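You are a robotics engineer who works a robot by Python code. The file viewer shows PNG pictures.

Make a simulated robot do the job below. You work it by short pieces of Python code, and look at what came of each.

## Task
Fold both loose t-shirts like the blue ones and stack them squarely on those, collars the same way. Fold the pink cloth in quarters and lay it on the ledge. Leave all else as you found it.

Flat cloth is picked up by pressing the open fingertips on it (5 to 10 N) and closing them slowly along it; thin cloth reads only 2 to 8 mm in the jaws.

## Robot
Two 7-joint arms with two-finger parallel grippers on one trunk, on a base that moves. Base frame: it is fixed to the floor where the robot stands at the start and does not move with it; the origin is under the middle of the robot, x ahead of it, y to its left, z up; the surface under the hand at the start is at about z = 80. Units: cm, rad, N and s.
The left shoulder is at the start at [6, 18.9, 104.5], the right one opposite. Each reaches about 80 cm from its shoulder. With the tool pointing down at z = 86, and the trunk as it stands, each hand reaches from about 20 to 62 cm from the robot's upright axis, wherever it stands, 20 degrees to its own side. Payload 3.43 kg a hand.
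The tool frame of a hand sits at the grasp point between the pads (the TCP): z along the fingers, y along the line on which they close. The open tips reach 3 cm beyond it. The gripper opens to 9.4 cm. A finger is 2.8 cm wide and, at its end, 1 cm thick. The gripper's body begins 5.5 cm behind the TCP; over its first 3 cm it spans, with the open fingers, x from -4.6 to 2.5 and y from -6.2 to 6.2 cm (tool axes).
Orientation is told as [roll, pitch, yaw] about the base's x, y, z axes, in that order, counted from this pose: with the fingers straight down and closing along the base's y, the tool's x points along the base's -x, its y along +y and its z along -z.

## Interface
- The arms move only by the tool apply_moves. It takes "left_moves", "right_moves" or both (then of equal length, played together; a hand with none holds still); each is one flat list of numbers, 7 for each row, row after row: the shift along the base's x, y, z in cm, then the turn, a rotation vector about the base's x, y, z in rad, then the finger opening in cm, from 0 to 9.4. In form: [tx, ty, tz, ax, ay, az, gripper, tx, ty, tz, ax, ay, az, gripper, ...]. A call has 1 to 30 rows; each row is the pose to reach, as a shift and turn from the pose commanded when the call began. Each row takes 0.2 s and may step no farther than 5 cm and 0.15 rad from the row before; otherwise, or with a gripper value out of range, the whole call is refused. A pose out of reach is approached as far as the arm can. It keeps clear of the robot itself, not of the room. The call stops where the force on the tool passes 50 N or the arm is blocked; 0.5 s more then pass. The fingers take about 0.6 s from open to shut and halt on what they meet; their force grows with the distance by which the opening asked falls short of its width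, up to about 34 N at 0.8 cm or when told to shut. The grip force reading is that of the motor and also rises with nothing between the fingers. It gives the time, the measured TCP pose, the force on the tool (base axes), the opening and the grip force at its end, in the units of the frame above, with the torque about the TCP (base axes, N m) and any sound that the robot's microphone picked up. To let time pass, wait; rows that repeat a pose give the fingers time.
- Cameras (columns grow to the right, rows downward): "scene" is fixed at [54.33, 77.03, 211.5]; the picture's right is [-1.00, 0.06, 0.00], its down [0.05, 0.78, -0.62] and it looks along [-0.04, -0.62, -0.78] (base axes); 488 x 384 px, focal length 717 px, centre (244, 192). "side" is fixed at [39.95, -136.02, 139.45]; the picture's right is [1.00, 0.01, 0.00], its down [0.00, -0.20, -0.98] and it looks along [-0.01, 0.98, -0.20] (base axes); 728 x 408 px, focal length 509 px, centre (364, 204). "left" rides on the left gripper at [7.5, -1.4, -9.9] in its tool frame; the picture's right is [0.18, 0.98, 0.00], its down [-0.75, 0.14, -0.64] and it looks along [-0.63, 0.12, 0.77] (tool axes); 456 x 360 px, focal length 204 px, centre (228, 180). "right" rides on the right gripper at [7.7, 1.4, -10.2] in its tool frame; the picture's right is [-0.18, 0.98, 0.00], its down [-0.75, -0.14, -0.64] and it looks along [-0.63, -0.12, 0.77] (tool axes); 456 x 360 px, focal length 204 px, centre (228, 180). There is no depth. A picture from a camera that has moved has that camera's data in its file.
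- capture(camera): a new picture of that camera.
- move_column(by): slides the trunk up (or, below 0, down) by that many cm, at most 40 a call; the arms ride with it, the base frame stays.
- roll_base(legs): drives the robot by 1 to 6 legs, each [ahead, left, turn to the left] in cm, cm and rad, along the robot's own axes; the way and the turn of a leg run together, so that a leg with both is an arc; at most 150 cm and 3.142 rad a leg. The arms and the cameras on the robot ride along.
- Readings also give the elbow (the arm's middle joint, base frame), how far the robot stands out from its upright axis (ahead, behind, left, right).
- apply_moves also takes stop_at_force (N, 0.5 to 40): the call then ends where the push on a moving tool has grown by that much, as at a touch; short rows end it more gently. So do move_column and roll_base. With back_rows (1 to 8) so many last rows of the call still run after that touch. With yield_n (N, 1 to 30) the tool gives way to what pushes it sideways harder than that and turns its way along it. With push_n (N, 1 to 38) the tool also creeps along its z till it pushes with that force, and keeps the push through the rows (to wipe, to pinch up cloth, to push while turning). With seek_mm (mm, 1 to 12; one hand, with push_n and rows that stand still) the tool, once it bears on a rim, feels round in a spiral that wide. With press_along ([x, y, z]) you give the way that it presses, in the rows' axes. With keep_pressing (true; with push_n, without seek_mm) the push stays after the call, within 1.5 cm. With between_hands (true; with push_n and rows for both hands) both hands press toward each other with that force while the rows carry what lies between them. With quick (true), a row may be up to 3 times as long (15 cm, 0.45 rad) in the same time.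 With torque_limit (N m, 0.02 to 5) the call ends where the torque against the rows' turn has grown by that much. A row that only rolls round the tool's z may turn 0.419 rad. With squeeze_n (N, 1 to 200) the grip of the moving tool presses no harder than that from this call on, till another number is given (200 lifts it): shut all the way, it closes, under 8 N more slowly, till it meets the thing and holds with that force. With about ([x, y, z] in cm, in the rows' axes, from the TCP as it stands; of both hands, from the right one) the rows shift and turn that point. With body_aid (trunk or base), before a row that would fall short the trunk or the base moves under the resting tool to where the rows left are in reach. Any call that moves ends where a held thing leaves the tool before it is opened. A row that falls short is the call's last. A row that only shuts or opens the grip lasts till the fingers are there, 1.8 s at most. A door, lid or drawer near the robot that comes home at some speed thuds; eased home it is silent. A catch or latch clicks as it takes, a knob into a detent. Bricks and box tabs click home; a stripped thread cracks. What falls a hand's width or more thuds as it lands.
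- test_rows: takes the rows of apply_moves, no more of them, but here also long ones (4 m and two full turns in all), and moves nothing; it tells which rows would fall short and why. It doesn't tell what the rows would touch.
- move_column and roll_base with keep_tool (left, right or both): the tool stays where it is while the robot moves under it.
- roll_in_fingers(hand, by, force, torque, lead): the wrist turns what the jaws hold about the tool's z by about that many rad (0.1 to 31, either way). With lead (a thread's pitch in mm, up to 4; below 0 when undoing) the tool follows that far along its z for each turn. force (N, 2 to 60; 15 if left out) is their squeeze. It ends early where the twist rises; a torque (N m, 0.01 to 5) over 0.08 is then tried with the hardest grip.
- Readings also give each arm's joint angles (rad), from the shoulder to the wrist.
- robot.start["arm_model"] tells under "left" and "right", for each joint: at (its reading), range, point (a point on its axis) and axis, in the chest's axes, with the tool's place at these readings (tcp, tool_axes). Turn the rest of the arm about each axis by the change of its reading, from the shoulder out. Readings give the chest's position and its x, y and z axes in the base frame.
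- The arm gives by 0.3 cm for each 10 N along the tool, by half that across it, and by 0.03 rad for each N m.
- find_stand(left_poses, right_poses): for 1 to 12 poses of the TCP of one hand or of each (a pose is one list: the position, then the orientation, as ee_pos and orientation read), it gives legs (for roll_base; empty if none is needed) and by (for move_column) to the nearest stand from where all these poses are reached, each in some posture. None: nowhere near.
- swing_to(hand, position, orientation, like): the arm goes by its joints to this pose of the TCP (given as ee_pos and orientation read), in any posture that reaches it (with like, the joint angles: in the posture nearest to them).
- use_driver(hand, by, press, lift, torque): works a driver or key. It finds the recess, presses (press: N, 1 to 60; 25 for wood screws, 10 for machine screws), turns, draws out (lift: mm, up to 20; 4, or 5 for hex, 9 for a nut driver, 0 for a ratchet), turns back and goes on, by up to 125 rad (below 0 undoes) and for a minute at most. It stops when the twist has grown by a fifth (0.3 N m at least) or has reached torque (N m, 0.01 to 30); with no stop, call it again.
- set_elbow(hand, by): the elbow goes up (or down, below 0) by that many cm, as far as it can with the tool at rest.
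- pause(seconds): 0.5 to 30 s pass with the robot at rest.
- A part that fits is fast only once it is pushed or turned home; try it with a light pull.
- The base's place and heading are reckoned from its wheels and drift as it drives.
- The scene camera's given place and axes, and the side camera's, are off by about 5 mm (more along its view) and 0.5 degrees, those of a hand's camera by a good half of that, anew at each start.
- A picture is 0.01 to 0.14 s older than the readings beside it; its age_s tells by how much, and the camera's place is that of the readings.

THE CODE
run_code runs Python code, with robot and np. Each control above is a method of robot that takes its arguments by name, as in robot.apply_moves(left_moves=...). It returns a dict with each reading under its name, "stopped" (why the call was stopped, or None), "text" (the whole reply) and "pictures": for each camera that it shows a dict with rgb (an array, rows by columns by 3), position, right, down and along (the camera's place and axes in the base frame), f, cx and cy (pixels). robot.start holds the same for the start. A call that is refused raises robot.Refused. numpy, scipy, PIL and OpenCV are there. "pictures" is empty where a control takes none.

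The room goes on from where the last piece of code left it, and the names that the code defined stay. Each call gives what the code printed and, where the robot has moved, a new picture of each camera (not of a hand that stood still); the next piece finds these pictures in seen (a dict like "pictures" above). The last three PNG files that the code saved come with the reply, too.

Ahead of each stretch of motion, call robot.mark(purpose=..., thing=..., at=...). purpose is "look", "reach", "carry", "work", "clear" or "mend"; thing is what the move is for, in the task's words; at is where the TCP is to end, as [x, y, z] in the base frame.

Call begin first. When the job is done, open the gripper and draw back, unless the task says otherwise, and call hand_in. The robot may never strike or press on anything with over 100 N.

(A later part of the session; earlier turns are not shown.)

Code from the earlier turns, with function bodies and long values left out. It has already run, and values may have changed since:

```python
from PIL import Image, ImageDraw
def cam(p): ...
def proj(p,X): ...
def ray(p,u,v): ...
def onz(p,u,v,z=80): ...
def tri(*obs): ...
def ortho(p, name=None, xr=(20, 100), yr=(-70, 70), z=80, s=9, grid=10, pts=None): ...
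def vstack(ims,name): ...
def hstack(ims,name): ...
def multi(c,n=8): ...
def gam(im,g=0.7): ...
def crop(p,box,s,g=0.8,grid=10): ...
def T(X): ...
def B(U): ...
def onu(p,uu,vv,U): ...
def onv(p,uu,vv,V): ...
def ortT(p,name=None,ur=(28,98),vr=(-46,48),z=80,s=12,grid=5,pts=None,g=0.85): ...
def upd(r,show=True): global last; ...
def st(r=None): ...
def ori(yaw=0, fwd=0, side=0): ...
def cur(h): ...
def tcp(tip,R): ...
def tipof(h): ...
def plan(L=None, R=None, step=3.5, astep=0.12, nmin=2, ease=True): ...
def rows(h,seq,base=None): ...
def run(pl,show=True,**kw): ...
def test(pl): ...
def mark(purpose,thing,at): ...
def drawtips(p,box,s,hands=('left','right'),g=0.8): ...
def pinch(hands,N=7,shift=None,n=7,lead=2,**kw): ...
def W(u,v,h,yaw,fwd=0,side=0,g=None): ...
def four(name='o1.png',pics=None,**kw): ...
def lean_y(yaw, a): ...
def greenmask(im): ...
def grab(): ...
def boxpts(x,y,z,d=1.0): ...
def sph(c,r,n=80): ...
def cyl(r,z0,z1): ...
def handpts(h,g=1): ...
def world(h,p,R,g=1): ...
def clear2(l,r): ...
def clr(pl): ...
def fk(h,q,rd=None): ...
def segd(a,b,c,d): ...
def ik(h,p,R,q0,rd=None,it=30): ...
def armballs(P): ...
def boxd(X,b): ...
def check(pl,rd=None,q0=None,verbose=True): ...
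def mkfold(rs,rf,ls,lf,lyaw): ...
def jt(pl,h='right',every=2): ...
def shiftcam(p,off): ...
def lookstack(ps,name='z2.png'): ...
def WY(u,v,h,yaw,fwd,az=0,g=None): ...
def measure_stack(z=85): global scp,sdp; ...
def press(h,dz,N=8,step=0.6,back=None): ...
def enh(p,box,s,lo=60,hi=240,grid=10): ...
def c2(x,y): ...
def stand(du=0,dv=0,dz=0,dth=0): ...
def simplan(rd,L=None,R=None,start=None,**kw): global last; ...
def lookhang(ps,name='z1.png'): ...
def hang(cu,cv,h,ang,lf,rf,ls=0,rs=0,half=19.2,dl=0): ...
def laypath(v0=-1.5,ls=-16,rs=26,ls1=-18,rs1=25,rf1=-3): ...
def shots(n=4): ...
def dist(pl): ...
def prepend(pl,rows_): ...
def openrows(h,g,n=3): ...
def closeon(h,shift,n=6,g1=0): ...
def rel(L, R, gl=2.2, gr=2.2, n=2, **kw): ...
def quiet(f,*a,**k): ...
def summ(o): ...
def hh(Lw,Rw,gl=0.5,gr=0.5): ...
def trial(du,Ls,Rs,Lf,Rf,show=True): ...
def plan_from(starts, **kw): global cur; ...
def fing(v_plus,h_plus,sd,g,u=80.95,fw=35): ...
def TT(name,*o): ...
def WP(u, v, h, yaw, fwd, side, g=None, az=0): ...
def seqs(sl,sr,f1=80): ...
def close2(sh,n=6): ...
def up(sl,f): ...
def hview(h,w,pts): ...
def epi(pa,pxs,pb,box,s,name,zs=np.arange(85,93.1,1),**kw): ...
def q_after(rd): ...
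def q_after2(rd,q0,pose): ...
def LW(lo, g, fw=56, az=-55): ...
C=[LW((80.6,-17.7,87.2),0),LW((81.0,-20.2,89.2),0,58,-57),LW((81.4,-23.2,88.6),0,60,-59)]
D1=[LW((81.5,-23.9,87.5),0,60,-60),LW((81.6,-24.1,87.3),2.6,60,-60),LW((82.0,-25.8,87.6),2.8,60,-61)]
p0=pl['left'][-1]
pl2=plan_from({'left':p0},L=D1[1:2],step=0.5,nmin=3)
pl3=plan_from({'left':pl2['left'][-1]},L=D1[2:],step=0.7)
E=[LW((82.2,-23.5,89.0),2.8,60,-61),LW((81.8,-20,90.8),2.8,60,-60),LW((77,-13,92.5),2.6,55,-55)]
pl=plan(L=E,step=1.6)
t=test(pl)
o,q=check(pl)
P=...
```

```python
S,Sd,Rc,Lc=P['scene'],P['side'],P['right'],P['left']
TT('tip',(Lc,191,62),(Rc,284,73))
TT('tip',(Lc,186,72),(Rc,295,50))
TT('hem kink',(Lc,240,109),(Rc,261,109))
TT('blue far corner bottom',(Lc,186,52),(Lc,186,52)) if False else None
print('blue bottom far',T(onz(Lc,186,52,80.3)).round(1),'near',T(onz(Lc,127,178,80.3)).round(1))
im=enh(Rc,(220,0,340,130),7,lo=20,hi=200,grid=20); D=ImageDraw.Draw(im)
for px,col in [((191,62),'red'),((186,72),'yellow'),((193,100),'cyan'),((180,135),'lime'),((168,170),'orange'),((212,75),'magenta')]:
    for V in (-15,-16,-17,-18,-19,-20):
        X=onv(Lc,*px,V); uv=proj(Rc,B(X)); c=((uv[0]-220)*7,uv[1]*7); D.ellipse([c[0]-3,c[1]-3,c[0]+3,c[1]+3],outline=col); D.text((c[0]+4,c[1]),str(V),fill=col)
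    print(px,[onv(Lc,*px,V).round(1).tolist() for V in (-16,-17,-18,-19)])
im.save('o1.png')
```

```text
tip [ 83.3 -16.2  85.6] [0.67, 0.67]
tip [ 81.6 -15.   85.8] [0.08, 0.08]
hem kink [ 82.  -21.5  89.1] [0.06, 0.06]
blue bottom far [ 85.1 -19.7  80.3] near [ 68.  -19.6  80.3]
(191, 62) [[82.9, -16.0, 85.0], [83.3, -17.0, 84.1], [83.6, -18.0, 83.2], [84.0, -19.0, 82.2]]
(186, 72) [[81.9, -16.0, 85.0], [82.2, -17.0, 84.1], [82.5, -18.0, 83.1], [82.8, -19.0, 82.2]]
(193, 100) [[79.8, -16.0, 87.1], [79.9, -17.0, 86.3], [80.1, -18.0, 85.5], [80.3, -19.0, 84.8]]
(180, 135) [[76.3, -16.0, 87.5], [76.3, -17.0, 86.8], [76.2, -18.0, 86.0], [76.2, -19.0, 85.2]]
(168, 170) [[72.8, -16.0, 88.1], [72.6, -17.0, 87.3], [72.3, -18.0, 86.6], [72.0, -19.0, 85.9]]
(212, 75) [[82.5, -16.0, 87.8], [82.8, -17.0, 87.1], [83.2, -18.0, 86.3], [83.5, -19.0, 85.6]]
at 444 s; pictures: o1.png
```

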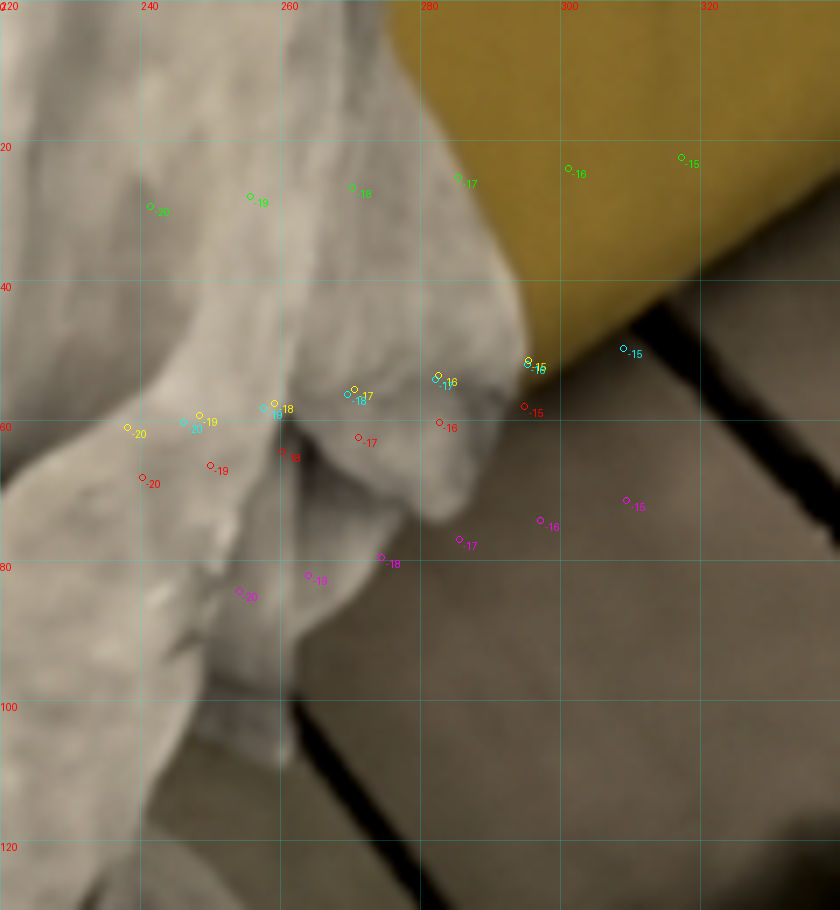

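```python
def LC(c,fw=58,az=-58,g=0.5): return WY(c[0],c[1],c[2]-80.1,-90,fw,az,g)
F1=[LC((78.3,-11.5,86)),LC((79.3,-13.6,83.2)),LC((81.2,-17.2,83.1)),LC((81.3,-17.5,85.3)),LC((81.4,-18.2,87.3)),LC((81.6,-21,88.0),59,-59),LC((81.8,-23.6,87.6),60,-60)]
pl=plan(L=F1,step=1.4); t=test(pl); o,q=check(pl); print(np.round(o['hand-hand'],1))
if 'every row is in reach' in t['text'] and min(o['hand-hand'])>2.5:
    mark('mend','grey t-shirt',pl['left'][-1][0]); r=run(pl)
    P=shots(12)
    enh(P['left'],(60,0,360,220),3.5,lo=3,hi=110).save('o2.png')
    hstack([enh(P['side'],(440,290,590,408),5,lo=5,hi=160),enh(P['scene'],(85,80,220,220),5,lo=10,hi=220)],'o1.png')
    enh(P['right'],(56,0,456,240),2.6,lo=20,hi=200,grid=20).save('o3.png')
```

```text
20 rows: every row is in reach
{'arm-arm': (10.2, 19), 'hand-hand': (4.9, 19), 'ikerr': (0.0, 15), 'lowest': (2.0, 11), 'chest': (33.0, 3), 'ledge': (7.8, 0), 'pink': (2.6, 0), 'rail': (10.9, 0), 'fence': (5.8, 19)} of 20
[10.6 11.2 11.9 12.5 13.2 13.9 14.5 14.7 14.5 13.3 12.3 11.2 10.7 10.5 10.2  9.3  8.1  6.8  5.5  4.9]
t 448.3 stopped: None
  l T [ 80.53 -21.37  89.12] dir [ 0.44 -0.75 -0.5 ] y [ 0.25 -0.43  0.87] F [-0.53 -1.34  0.1 ] gap 0.39 0.1 elb [ 48.88   4.77 110.59]
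  r T [ 72.68 -27.37  95.89] dir [ 0.63  0.26 -0.73] y [0.11 0.91 0.41] F [ 0.01  0.41 -0.2 ] gap 0.27 33.7 elb [ 41.12 -26.41 130.31]
at 449 s; pictures: scene, left, side, o2.png, o1.png, o3.png
```

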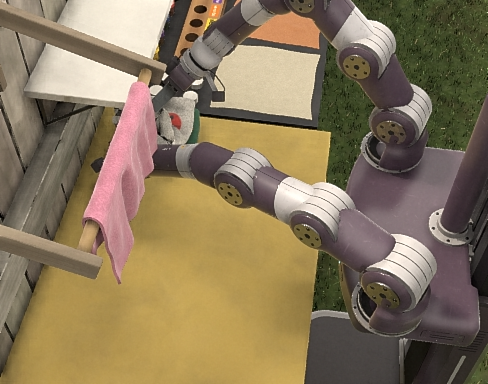

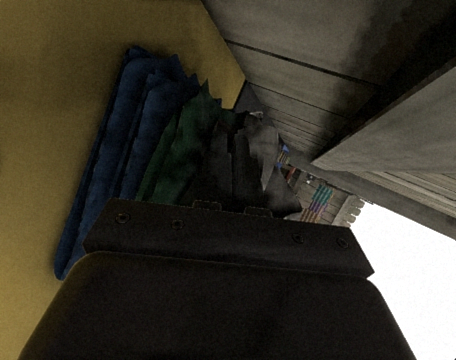

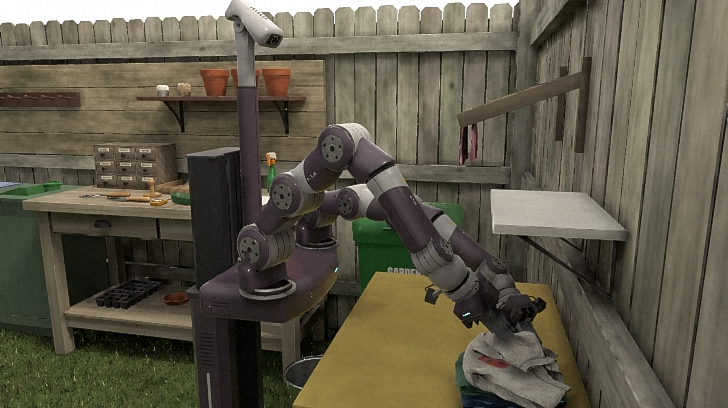

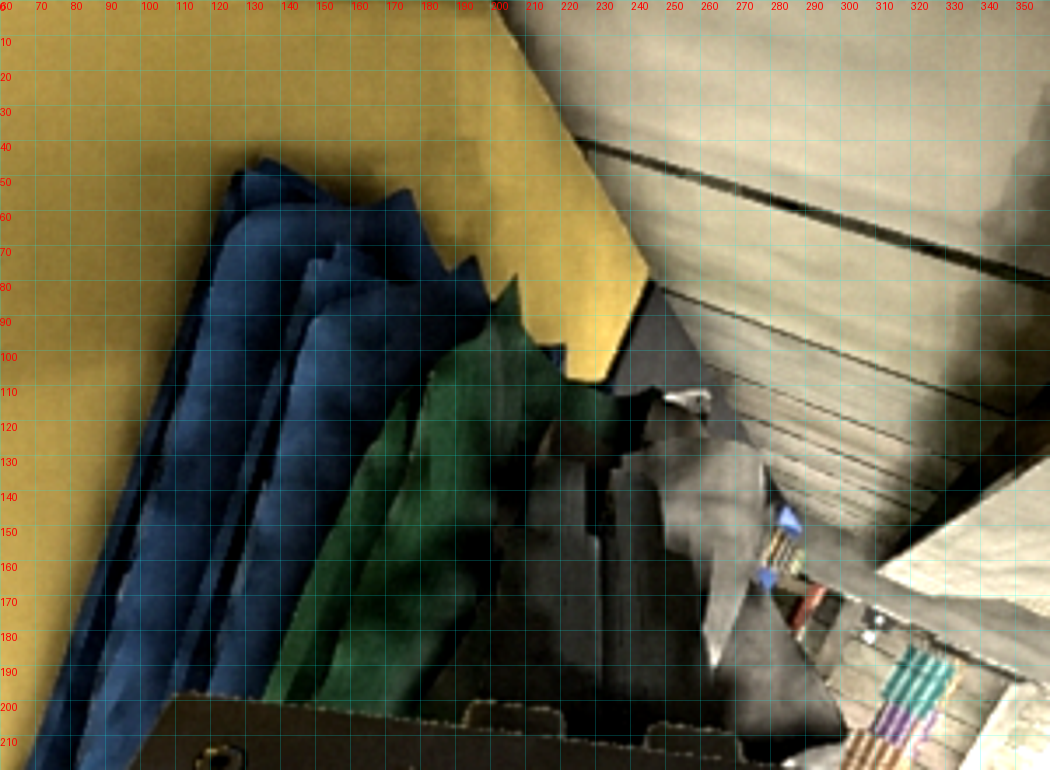

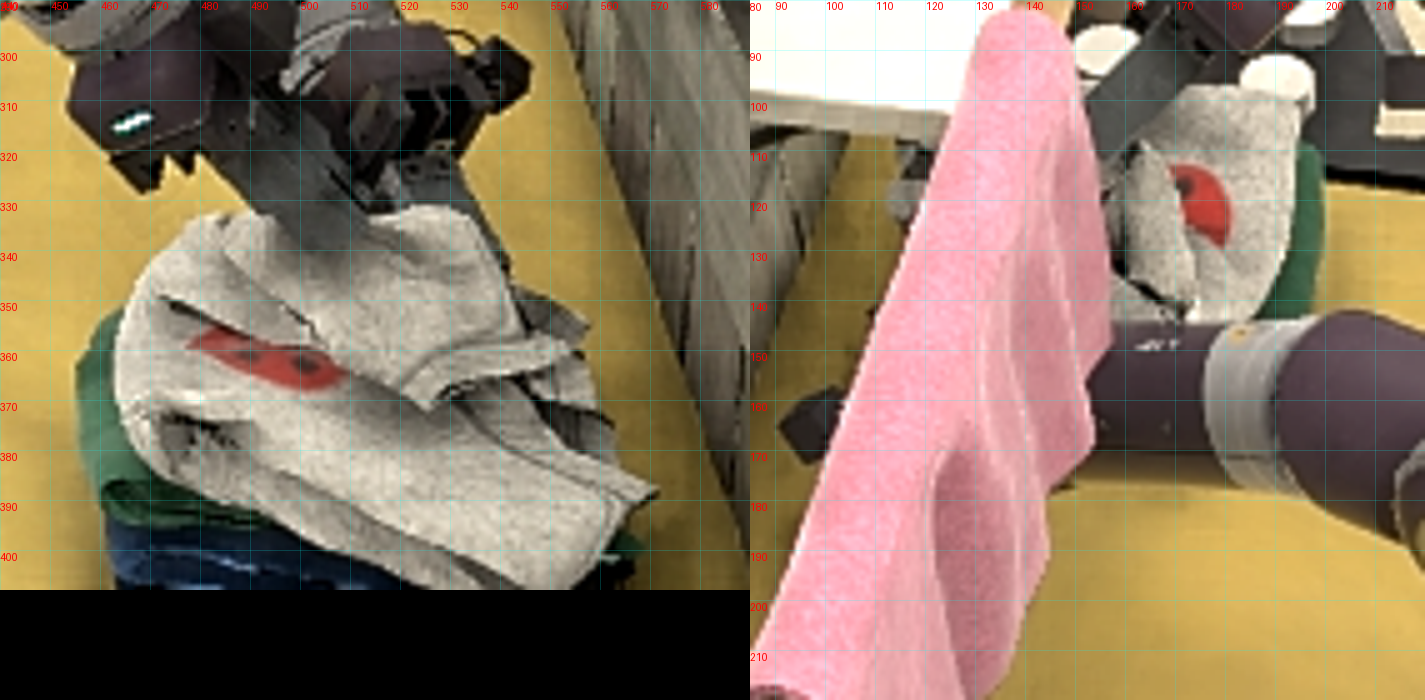

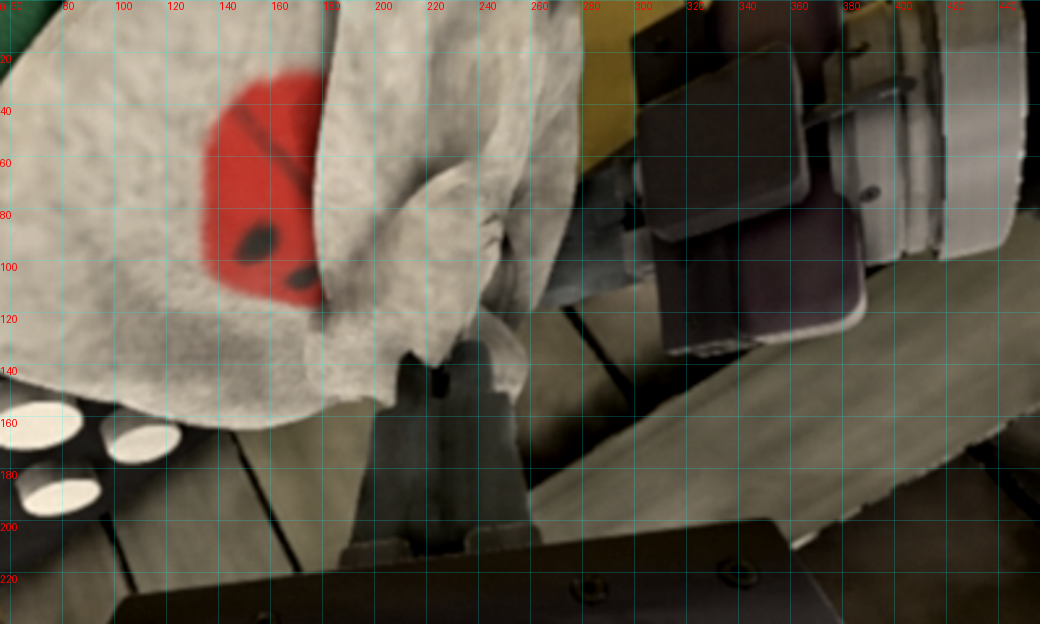

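```python
F2=[LC((82.2,-23.7,89.3),60,-61),LC((82.5,-24.2,90.9),60,-62),LC((82.7,-25.8,90.6),61,-62),LC((82.7,-26.2,89.0),61,-62)]
for Rr in [W(74.6,-26.5,13.6,-15,40,16,0),W(73.8,-27.3,13.8,-15,40,20,0)]:
    pl=plan(L=F2,R=[Rr]*4,step=1.0); t=test(pl); o,q=check(pl); print(np.round(o['hand-hand'],1),q['left'].round(2))
```

```text
8 rows: every row is in reach
{'arm-arm': (8.4, 7), 'hand-hand': (3.2, 7), 'ikerr': (0.0, 0), 'lowest': (7.0, 0), 'chest': (27.7, 0), 'ledge': (7.0, 3), 'pink': (8.3, 3), 'rail': (17.6, 3), 'fence': (4.4, 5)} of 8
[5.  5.2 5.6 5.5 4.9 4.  3.4 3.2] [-0.47  1.54 -0.12  0.5  -1.96 -0.58  0.13]
8 rows: every row is in reach
{'arm-arm': (9.2, 7), 'hand-hand': (4.1, 7), 'ikerr': (0.0, 1), 'lowest': (7.0, 0), 'chest': (26.9, 2), 'ledge': (7.0, 3), 'pink': (8.3, 3), 'rail': (17.6, 3), 'fence': (4.4, 5)} of 8
[5.3 6.1 6.4 6.5 5.7 4.8 4.2 4.1] [-0.47  1.54 -0.12  0.5  -1.96 -0.58  0.13]
at 449 s; pictures: scene, side
```

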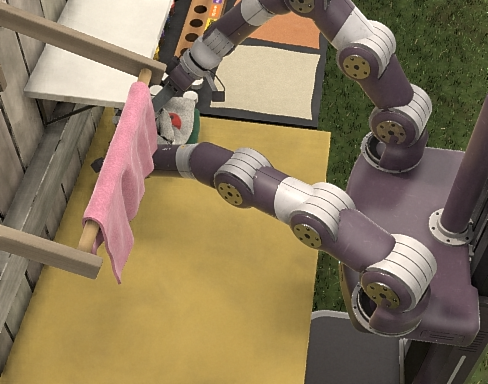

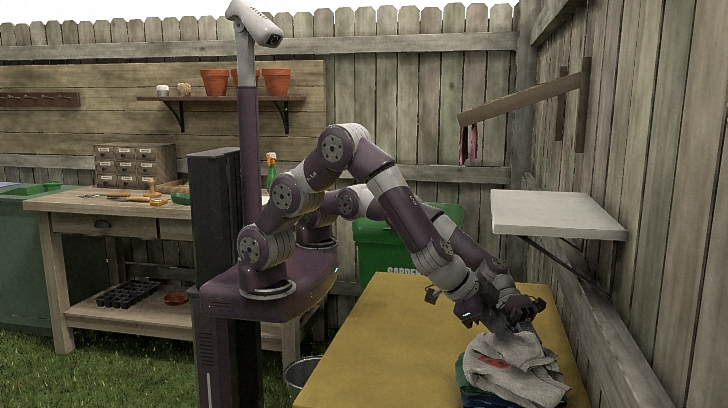

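```python
F2=[LC((82.0,-23.5,89.5),60,-61),LC((82.2,-23.8,91.4),60,-62),LC((82.5,-25.5,91.2),61,-62)]
pl=plan(L=F2,step=1.0); t=test(pl); o,q=check(pl)
if 'every row is in reach' in t['text'] and min(o['hand-hand'])>2.5:
    mark('mend','grey t-shirt',pl['left'][-1][0]); r=run(pl)
    P=shots(12)
    enh(P['left'],(60,0,360,220),3.5,lo=3,hi=110).save('o2.png')
    hstack([enh(P['side'],(440,290,590,408),5,lo=5,hi=160),enh(P['scene'],(85,80,220,220),5,lo=10,hi=220)],'o1.png')
    enh(P['right'],(56,0,456,240),2.6,lo=20,hi=200,grid=20).save('o3.png')
```

```text
7 rows: every row is in reach
{'arm-arm': (9.5, 6), 'hand-hand': (4.8, 6), 'ikerr': (0.0, 6), 'lowest': (7.0, 0), 'chest': (37.5, 0), 'ledge': (6.6, 4), 'pink': (7.8, 3), 'rail': (16.9, 3), 'fence': (4.6, 6)} of 7
t 450.4 stopped: None
  l T [ 81.31 -23.18  92.66] dir [ 0.41 -0.77 -0.49] y [ 0.23 -0.43  0.87] F [ 0.08 -1.31 -0.2 ] gap 0.39 0.1 elb [ 48.97   4.29 109.99]
  r T [ 72.68 -27.36  95.9 ] dir [ 0.63  0.26 -0.73] y [0.11 0.91 0.41] F [ 0.05  0.73 -0.1 ] gap 0.27 34.0 elb [ 41.12 -26.41 130.31]
at 450 s; pictures: scene, left, side, o2.png, o1.png, o3.png
```

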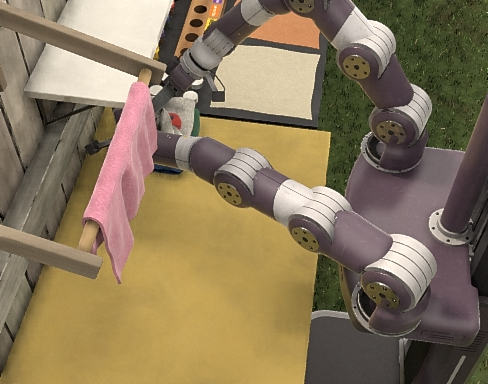

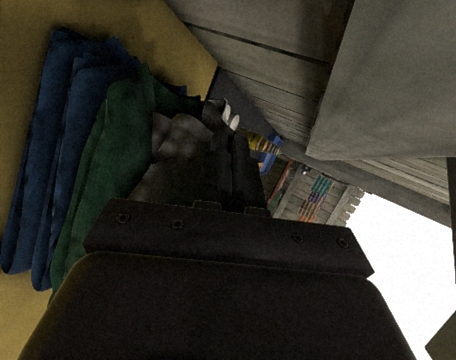

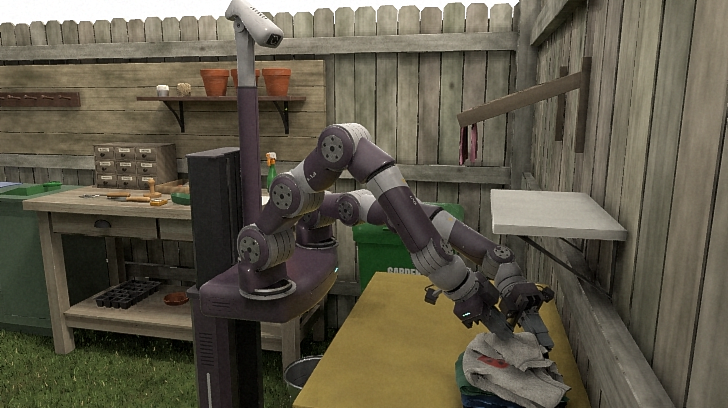

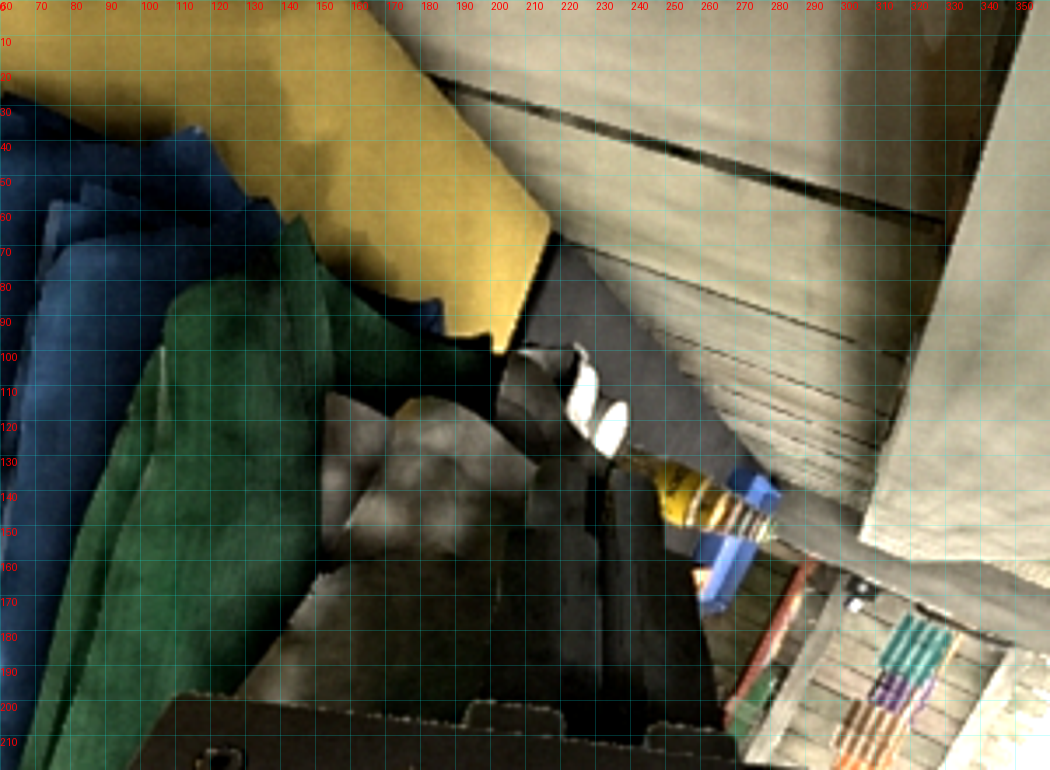

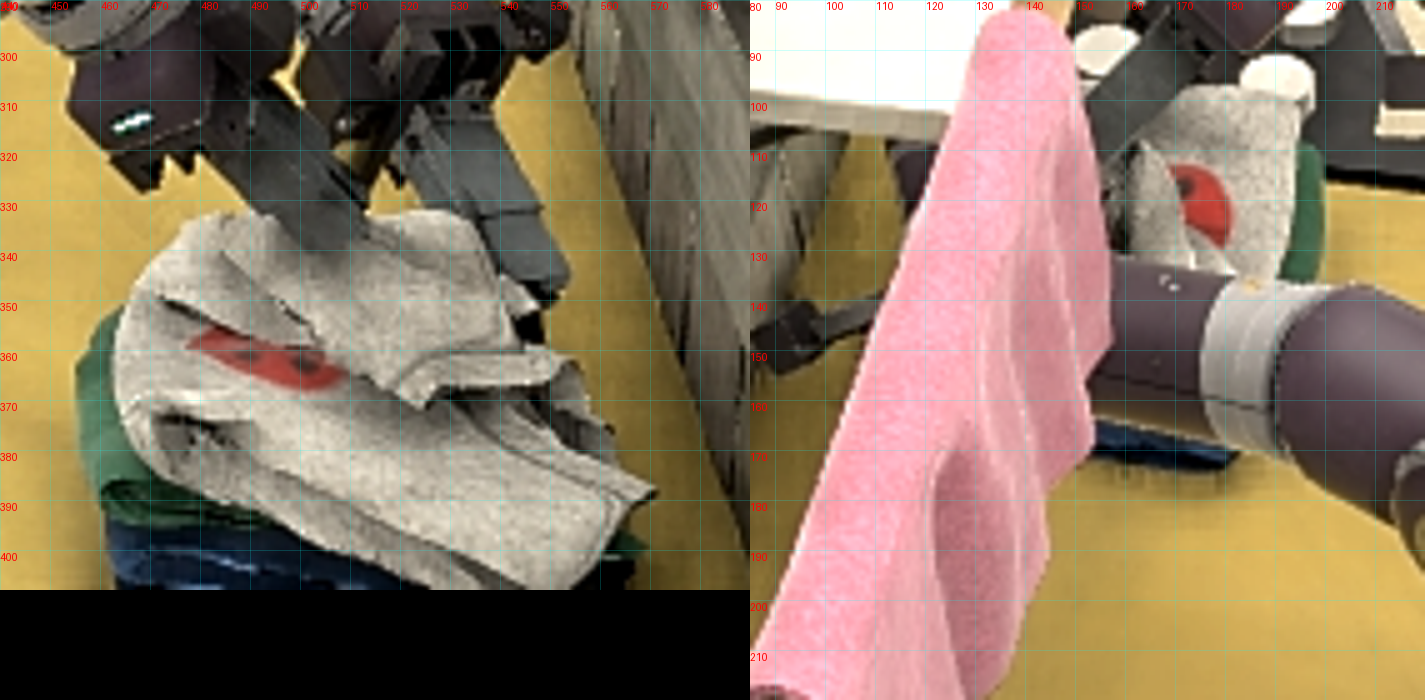

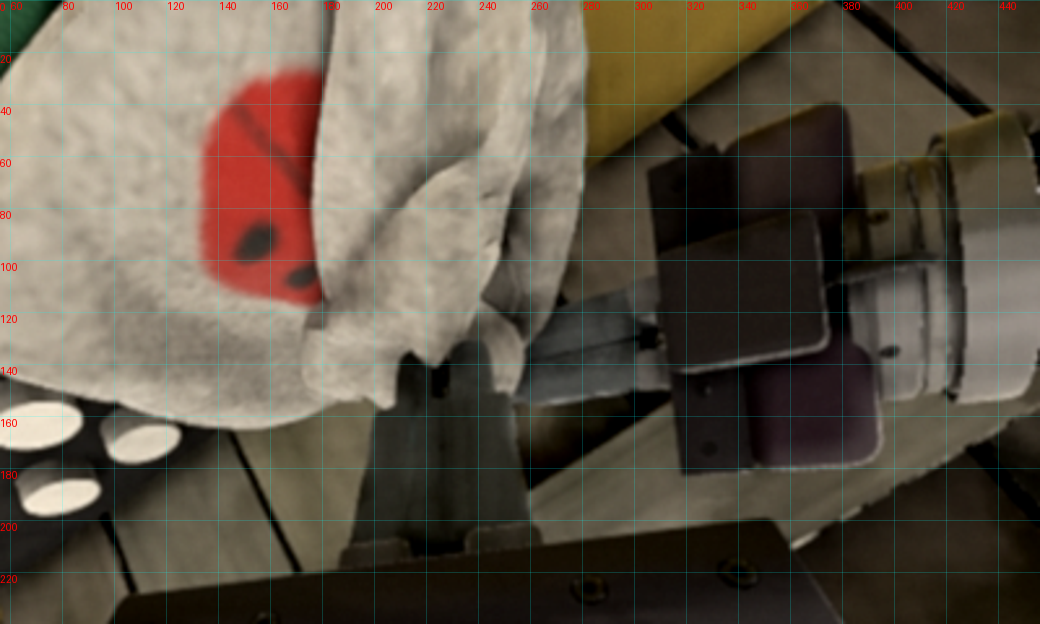

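```python
F3=[LC((82.0,-25.7,89.6),61,-62),LC((81.7,-25.6,88.0),61,-62)]
pl=plan(L=F3,step=0.9); t=test(pl); o,q=check(pl)
if 'every row is in reach' in t['text'] and min(o['hand-hand'])>2.5:
    mark('mend','grey t-shirt',pl['left'][-1][0]); r=run(pl,stop_at_force=4); print(tipof('left'))
    P=shots(12)
    enh(P['left'],(60,0,360,220),3.5,lo=3,hi=110).save('o2.png')
    hstack([enh(P['side'],(440,290,590,408),5,lo=5,hi=160),enh(P['right'],(156,0,456,240),2.5,lo=20,hi=200,grid=20)],'o1.png')
```

```text
5 rows: every row is in reach
{'arm-arm': (8.7, 4), 'hand-hand': (3.4, 4), 'ikerr': (0.0, 1), 'lowest': (6.9, 4), 'chest': (37.8, 4), 'ledge': (7.6, 0), 'pink': (9.6, 0), 'rail': (18.7, 0), 'fence': (4.7, 0)} of 5
t 452.4 stopped: None
  l T [ 80.42 -23.28  89.47] dir [ 0.41 -0.77 -0.48] y [ 0.23 -0.43  0.88] F [ 0.14 -1.61  0.2 ] gap 0.39 0.0 elb [ 48.81   4.05 109.01]
  r T [ 72.67 -27.37  95.89] dir [ 0.63  0.26 -0.73] y [0.11 0.91 0.41] F [ 0.07  0.63 -0.3 ] gap 0.27 34.0 elb [ 41.12 -26.41 130.31]
[ 81.65 -25.6   88.02]
at 452 s; pictures: scene, left, side, o2.png, o1.png
```

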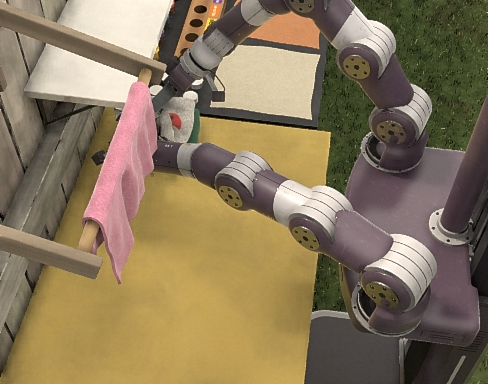

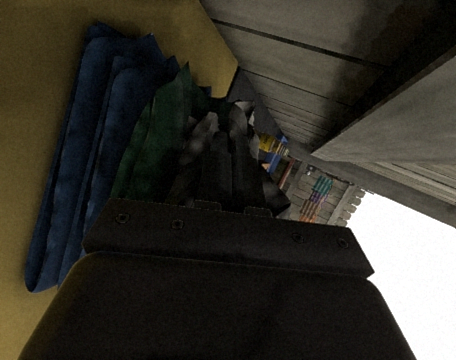

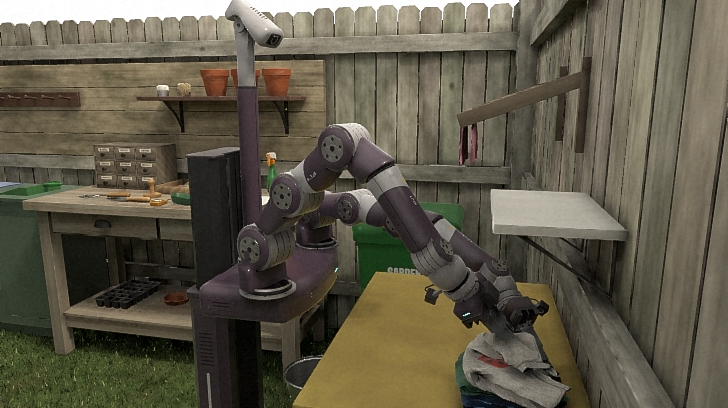

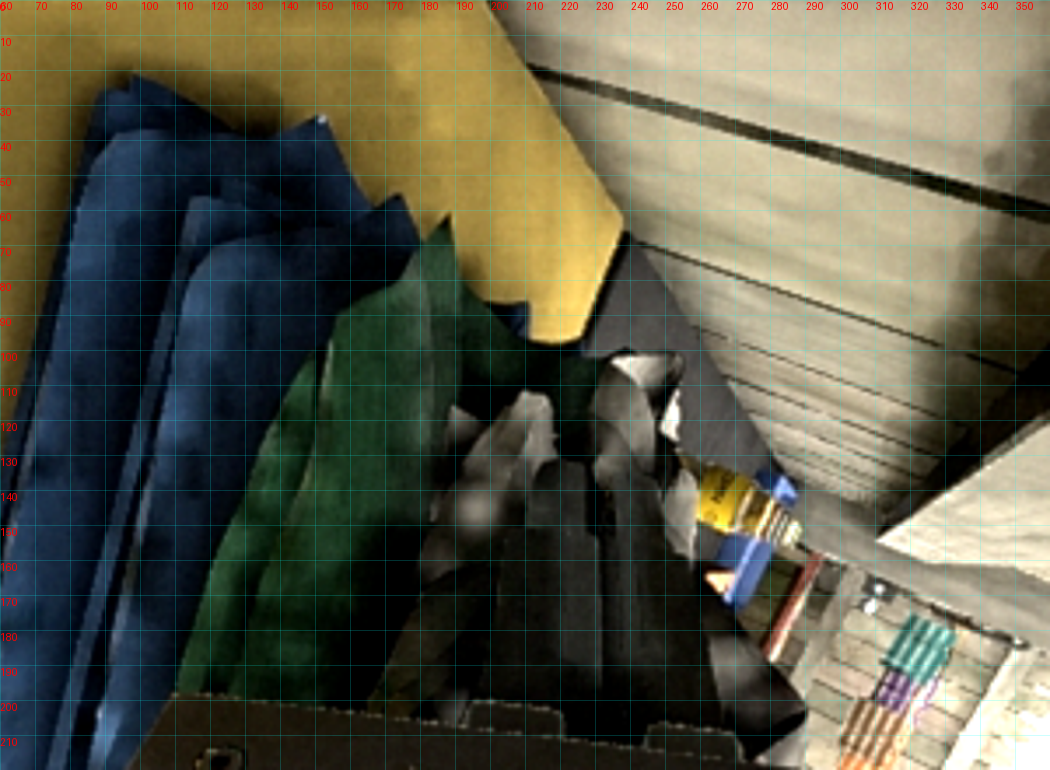

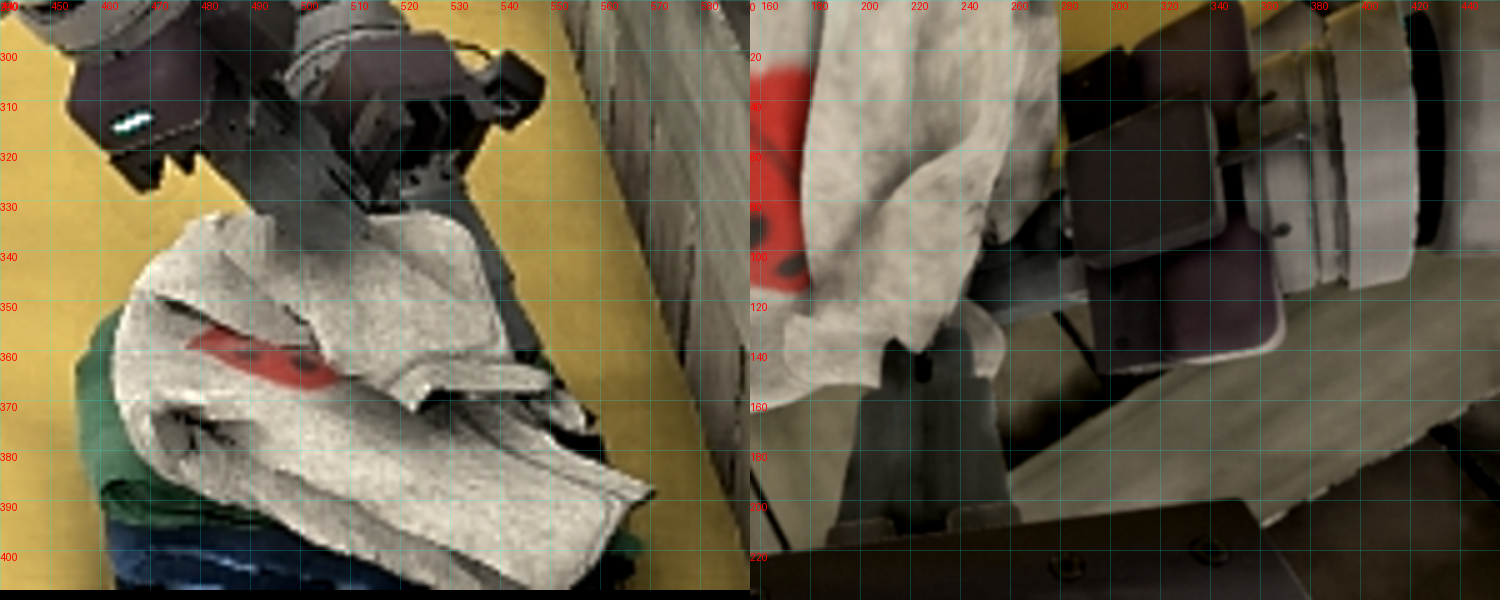

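```python
L=[LC((82.3,-24.6,89.2),61,-62),LC((82.6,-22,89.3),61,-63),LC((82.4,-18.5,89.5),61,-63),LC((81,-14,89.5),61,-62),LC((77,-9,89.5),58,-58),LC((72,-6,90),52,-52)]
R=[W(75.2,-26.0,13.6,-14,40,18,0),W(76.2,-24.6,13.6,-11,40,20,0),W(77.4,-22.6,13.0,-7,39,18,0),W(78.3,-20.6,11.5,-3,38,13,0),W(78.7,-19.7,9.7,0,37,8,0),W(78.7,-19.5,8.6,0,36,6,0)]
pl=plan(L=L,R=R,step=1.8); t=test(pl); o,q=check(pl); print(np.round(o['hand-hand'],1)); print(np.round(o['pink'],1))
```

```text
15 rows: every row is in reach
{'arm-arm': (9.0, 0), 'hand-hand': (3.7, 0), 'ikerr': (0.0, 4), 'lowest': (7.6, 0), 'chest': (27.1, 14), 'ledge': (4.8, 6), 'pink': (3.0, 8), 'rail': (12.0, 12), 'fence': (4.2, 2)} of 15
[3.7 4.6 5.4 5.2 5.  4.8 4.6 5.  5.8 6.9 8.1 8.6 8.4 8.5 8.6]
[10.2  9.   7.8  6.6  5.5  4.7  3.9  3.3  3.   3.1  3.3  3.5  4.1  4.6  5. ]
at 452 s; pictures: scene, side
```

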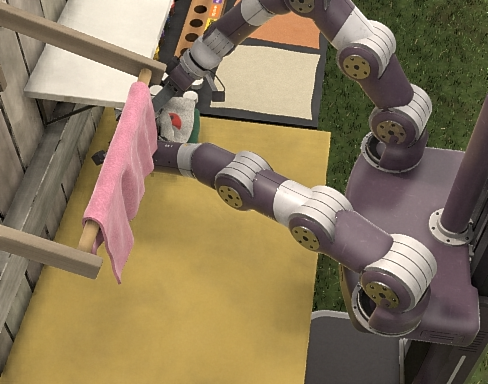

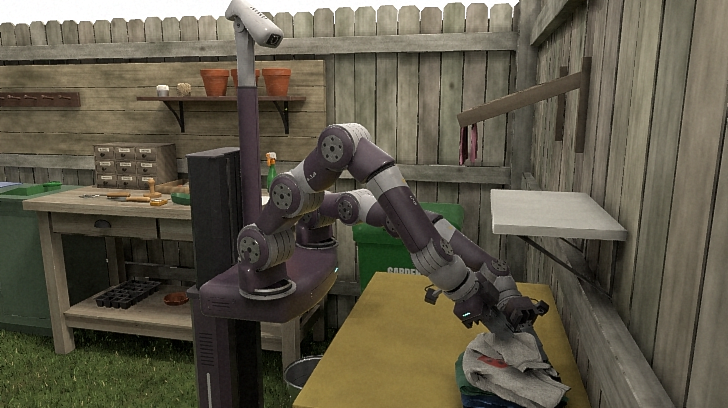

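```python
mark('mend','grey t-shirt',pl['right'][-1][0]); r=run(pl); print(tipof('left'),tipof('right'))
P=shots(12)
enh(P['left'],(100,0,400,220),3.5,lo=3,hi=150).save('o2.png')
hstack([enh(P['side'],(440,290,590,408),5,lo=5,hi=160),enh(P['scene'],(85,80,220,220),5,lo=10,hi=220)],'o1.png')
enh(P['right'],(0,0,400,240),2.6,lo=20,hi=200,grid=20).save('o3.png')
```

```text
t 456.4 stopped: None
  l T [70.49 -4.2  91.81] dir [ 0.48 -0.62 -0.62] y [ 0.38 -0.49  0.79] F [-0.36 -1.2  -0.1 ] gap 0.39 0.1 elb [ 42.57  12.86 124.81]
  r T [ 76.93 -19.7   91.17] dir [ 0.59  0.1  -0.8 ] y [-0.04  0.99  0.1 ] F [0.17 0.65 0.2 ] gap 0.27 34.4 elb [ 45.2  -20.73 126.92]
[71.95 -6.06 89.96] [ 78.69 -19.39  88.76]
at 458 s; pictures: scene, right, left, side, o2.png, o1.png, o3.png
```

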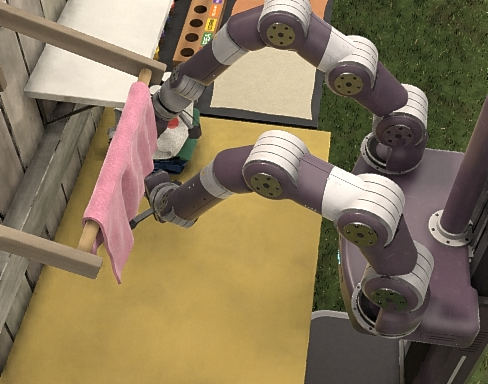

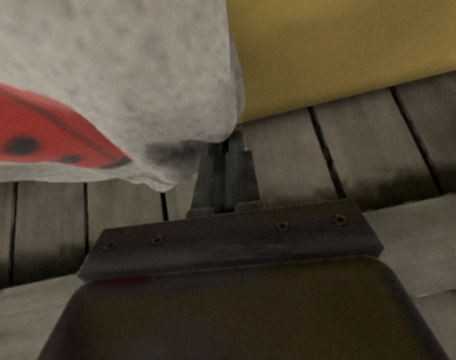

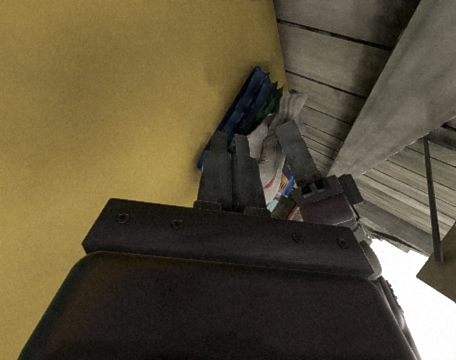

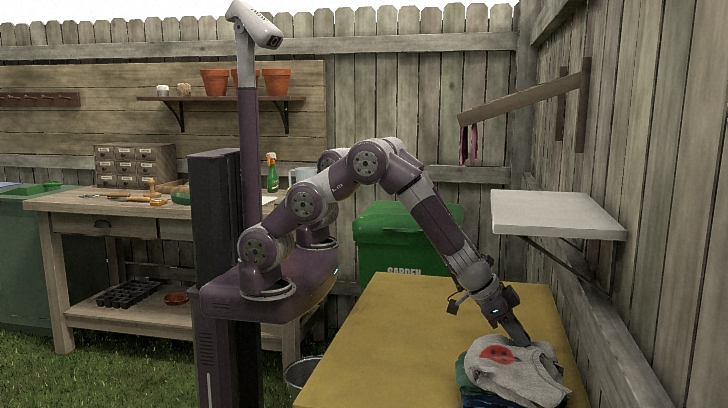

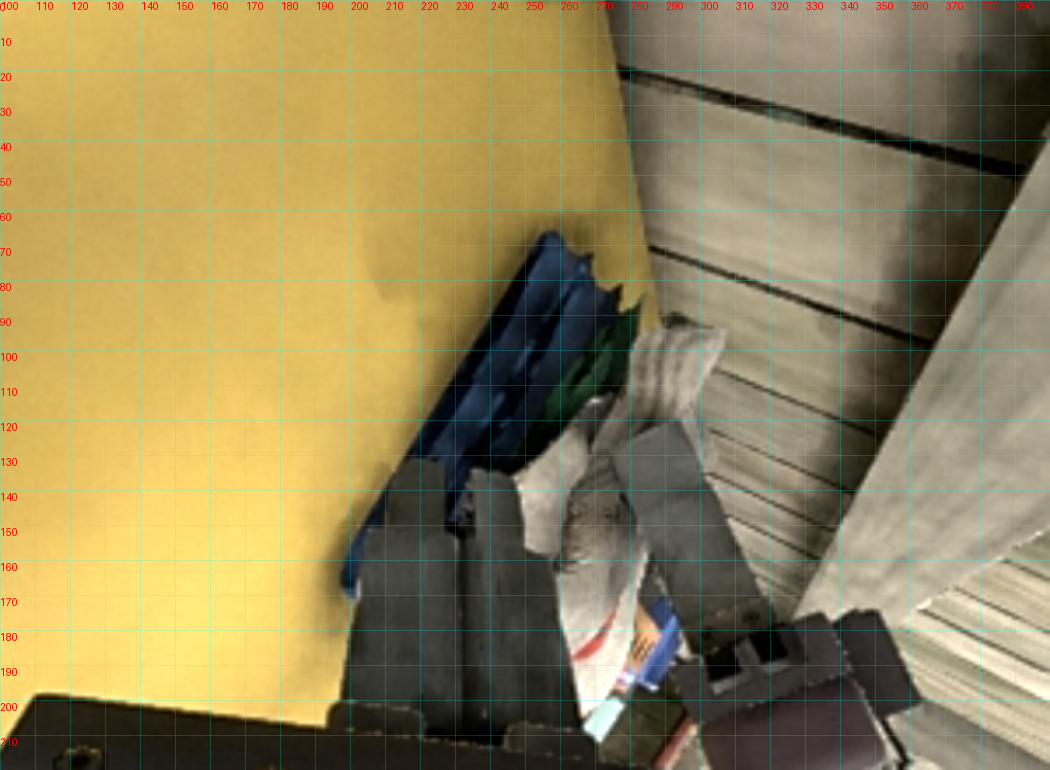

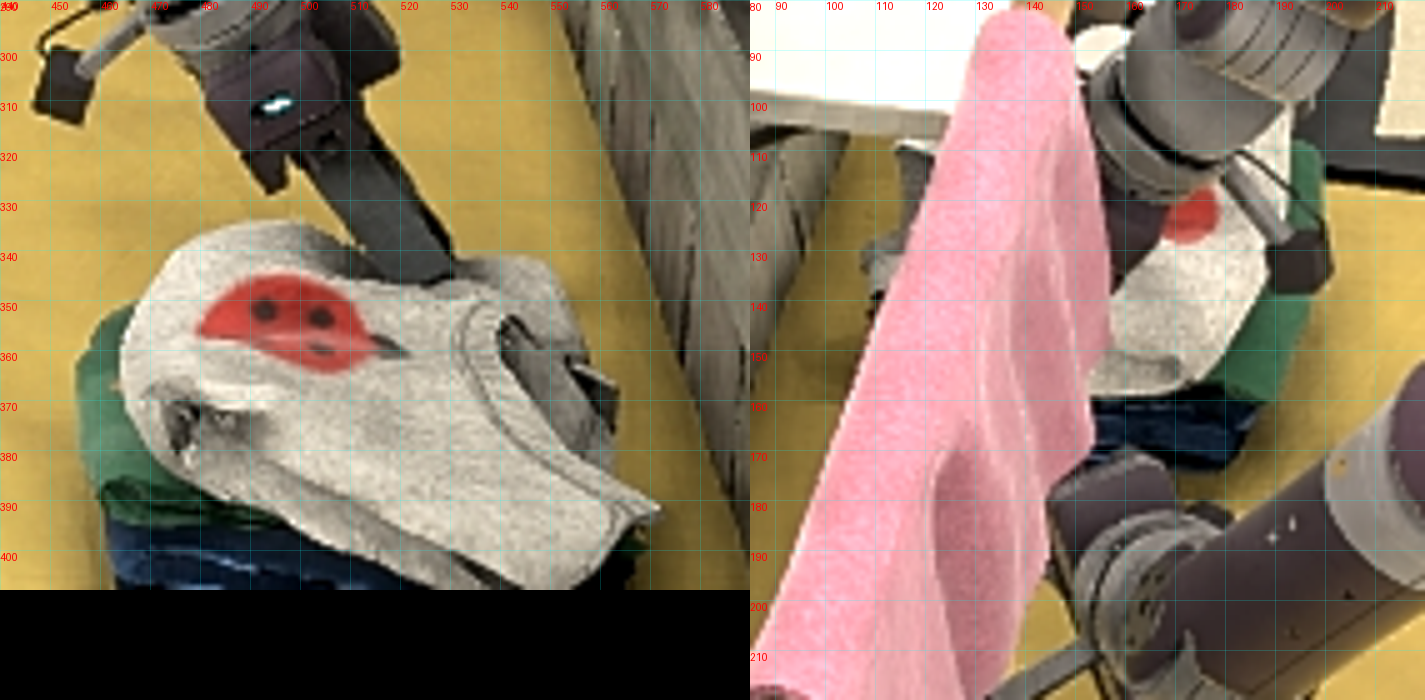

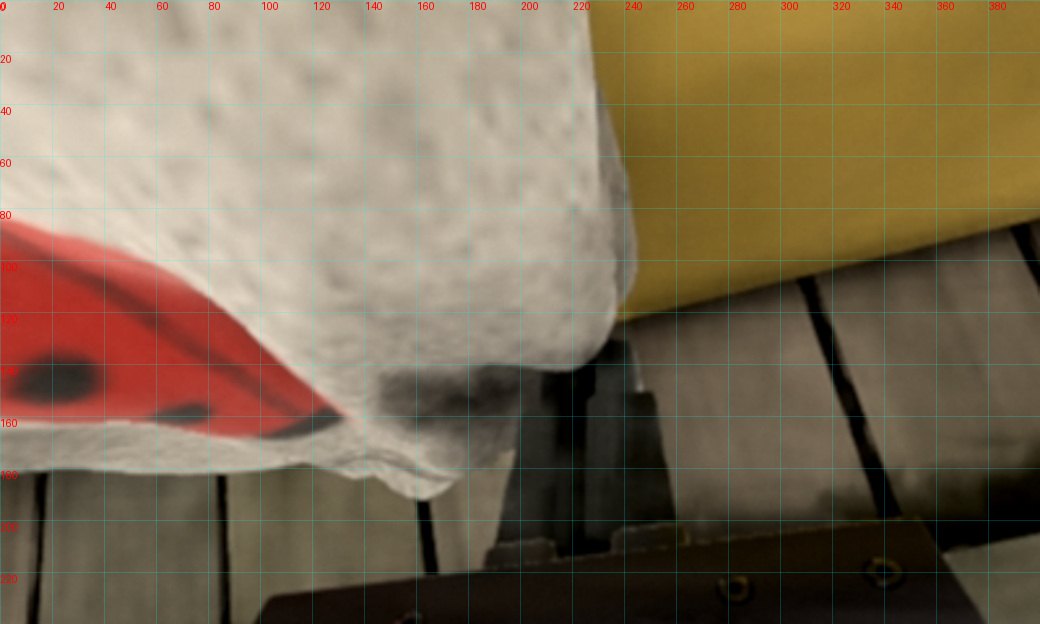

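```python
R=[W(78.7,-18.9,8.7,0,36,6,2.2),W(77.6,-18.7,11.5,0,38,6,2.2),W(73,-21.5,15.5,0,33,6,3),W(66.5,-26,18,0,20,8,4.5)]
p0=(cur('right')[0],cur('right')[1],0.3)
pl1=plan_from({'right':p0},R=R[:1],step=0.25,nmin=3); pl2=plan_from({'right':pl1['right'][-1]},R=R[1:],step=2.6)
pl={'right':pl1['right']+pl2['right']}; t=test(pl); o,q=check(pl); print(np.round([g for _,_,g in pl['right']],1))
if 'every row is in reach' in t['text'] and min(o['hand-hand'])>2.5 and min(o['ledge'])>3:
    mark('clear','grey t-shirt',pl['right'][-1][0]); r=run(pl)
    P=shots(12)
    hstack([enh(P['side'],(440,290,590,408),5,lo=5,hi=160),enh(P['scene'],(85,80,220,220),5,lo=10,hi=220)],'o2.png')
    enh(P['right'],(130,0,330,190),5,lo=20,hi=200,grid=20).save('o3.png')
    four(pics=P,ur=(60,92),vr=(-42,-12),z=89,s=16)
```

```text
12 rows: every row is in reach
{'arm-arm': (12.3, 3), 'hand-hand': (8.1, 3), 'ikerr': (0.0, 11), 'lowest': (7.8, 3), 'chest': (24.3, 11), 'ledge': (4.5, 6), 'pink': (25.9, 4), 'rail': (22.4, 4), 'fence': (10.6, 3)} of 12
[0.6 1.2 1.9 2.2 2.2 2.3 2.6 2.9 3.3 3.8 4.3 4.5]
t 460.6 stopped: None
  l T [70.56 -4.18 91.84] dir [ 0.48 -0.62 -0.62] y [ 0.38 -0.49  0.79] F [-0.64 -0.85 -0.1 ] gap 0.39 0.0 elb [ 42.66  12.9  124.78]
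  r T [ 65.43 -26.52 100.76] dir [ 0.34  0.13 -0.93] y [-0.02  0.99  0.13] F [ 0.01  0.41 -0.3 ] gap 4.6 0.0 elb [ 35.96 -23.42 134.58]
at 461 s; pictures: scene, right, side, o2.png, o3.png, o1.png
```

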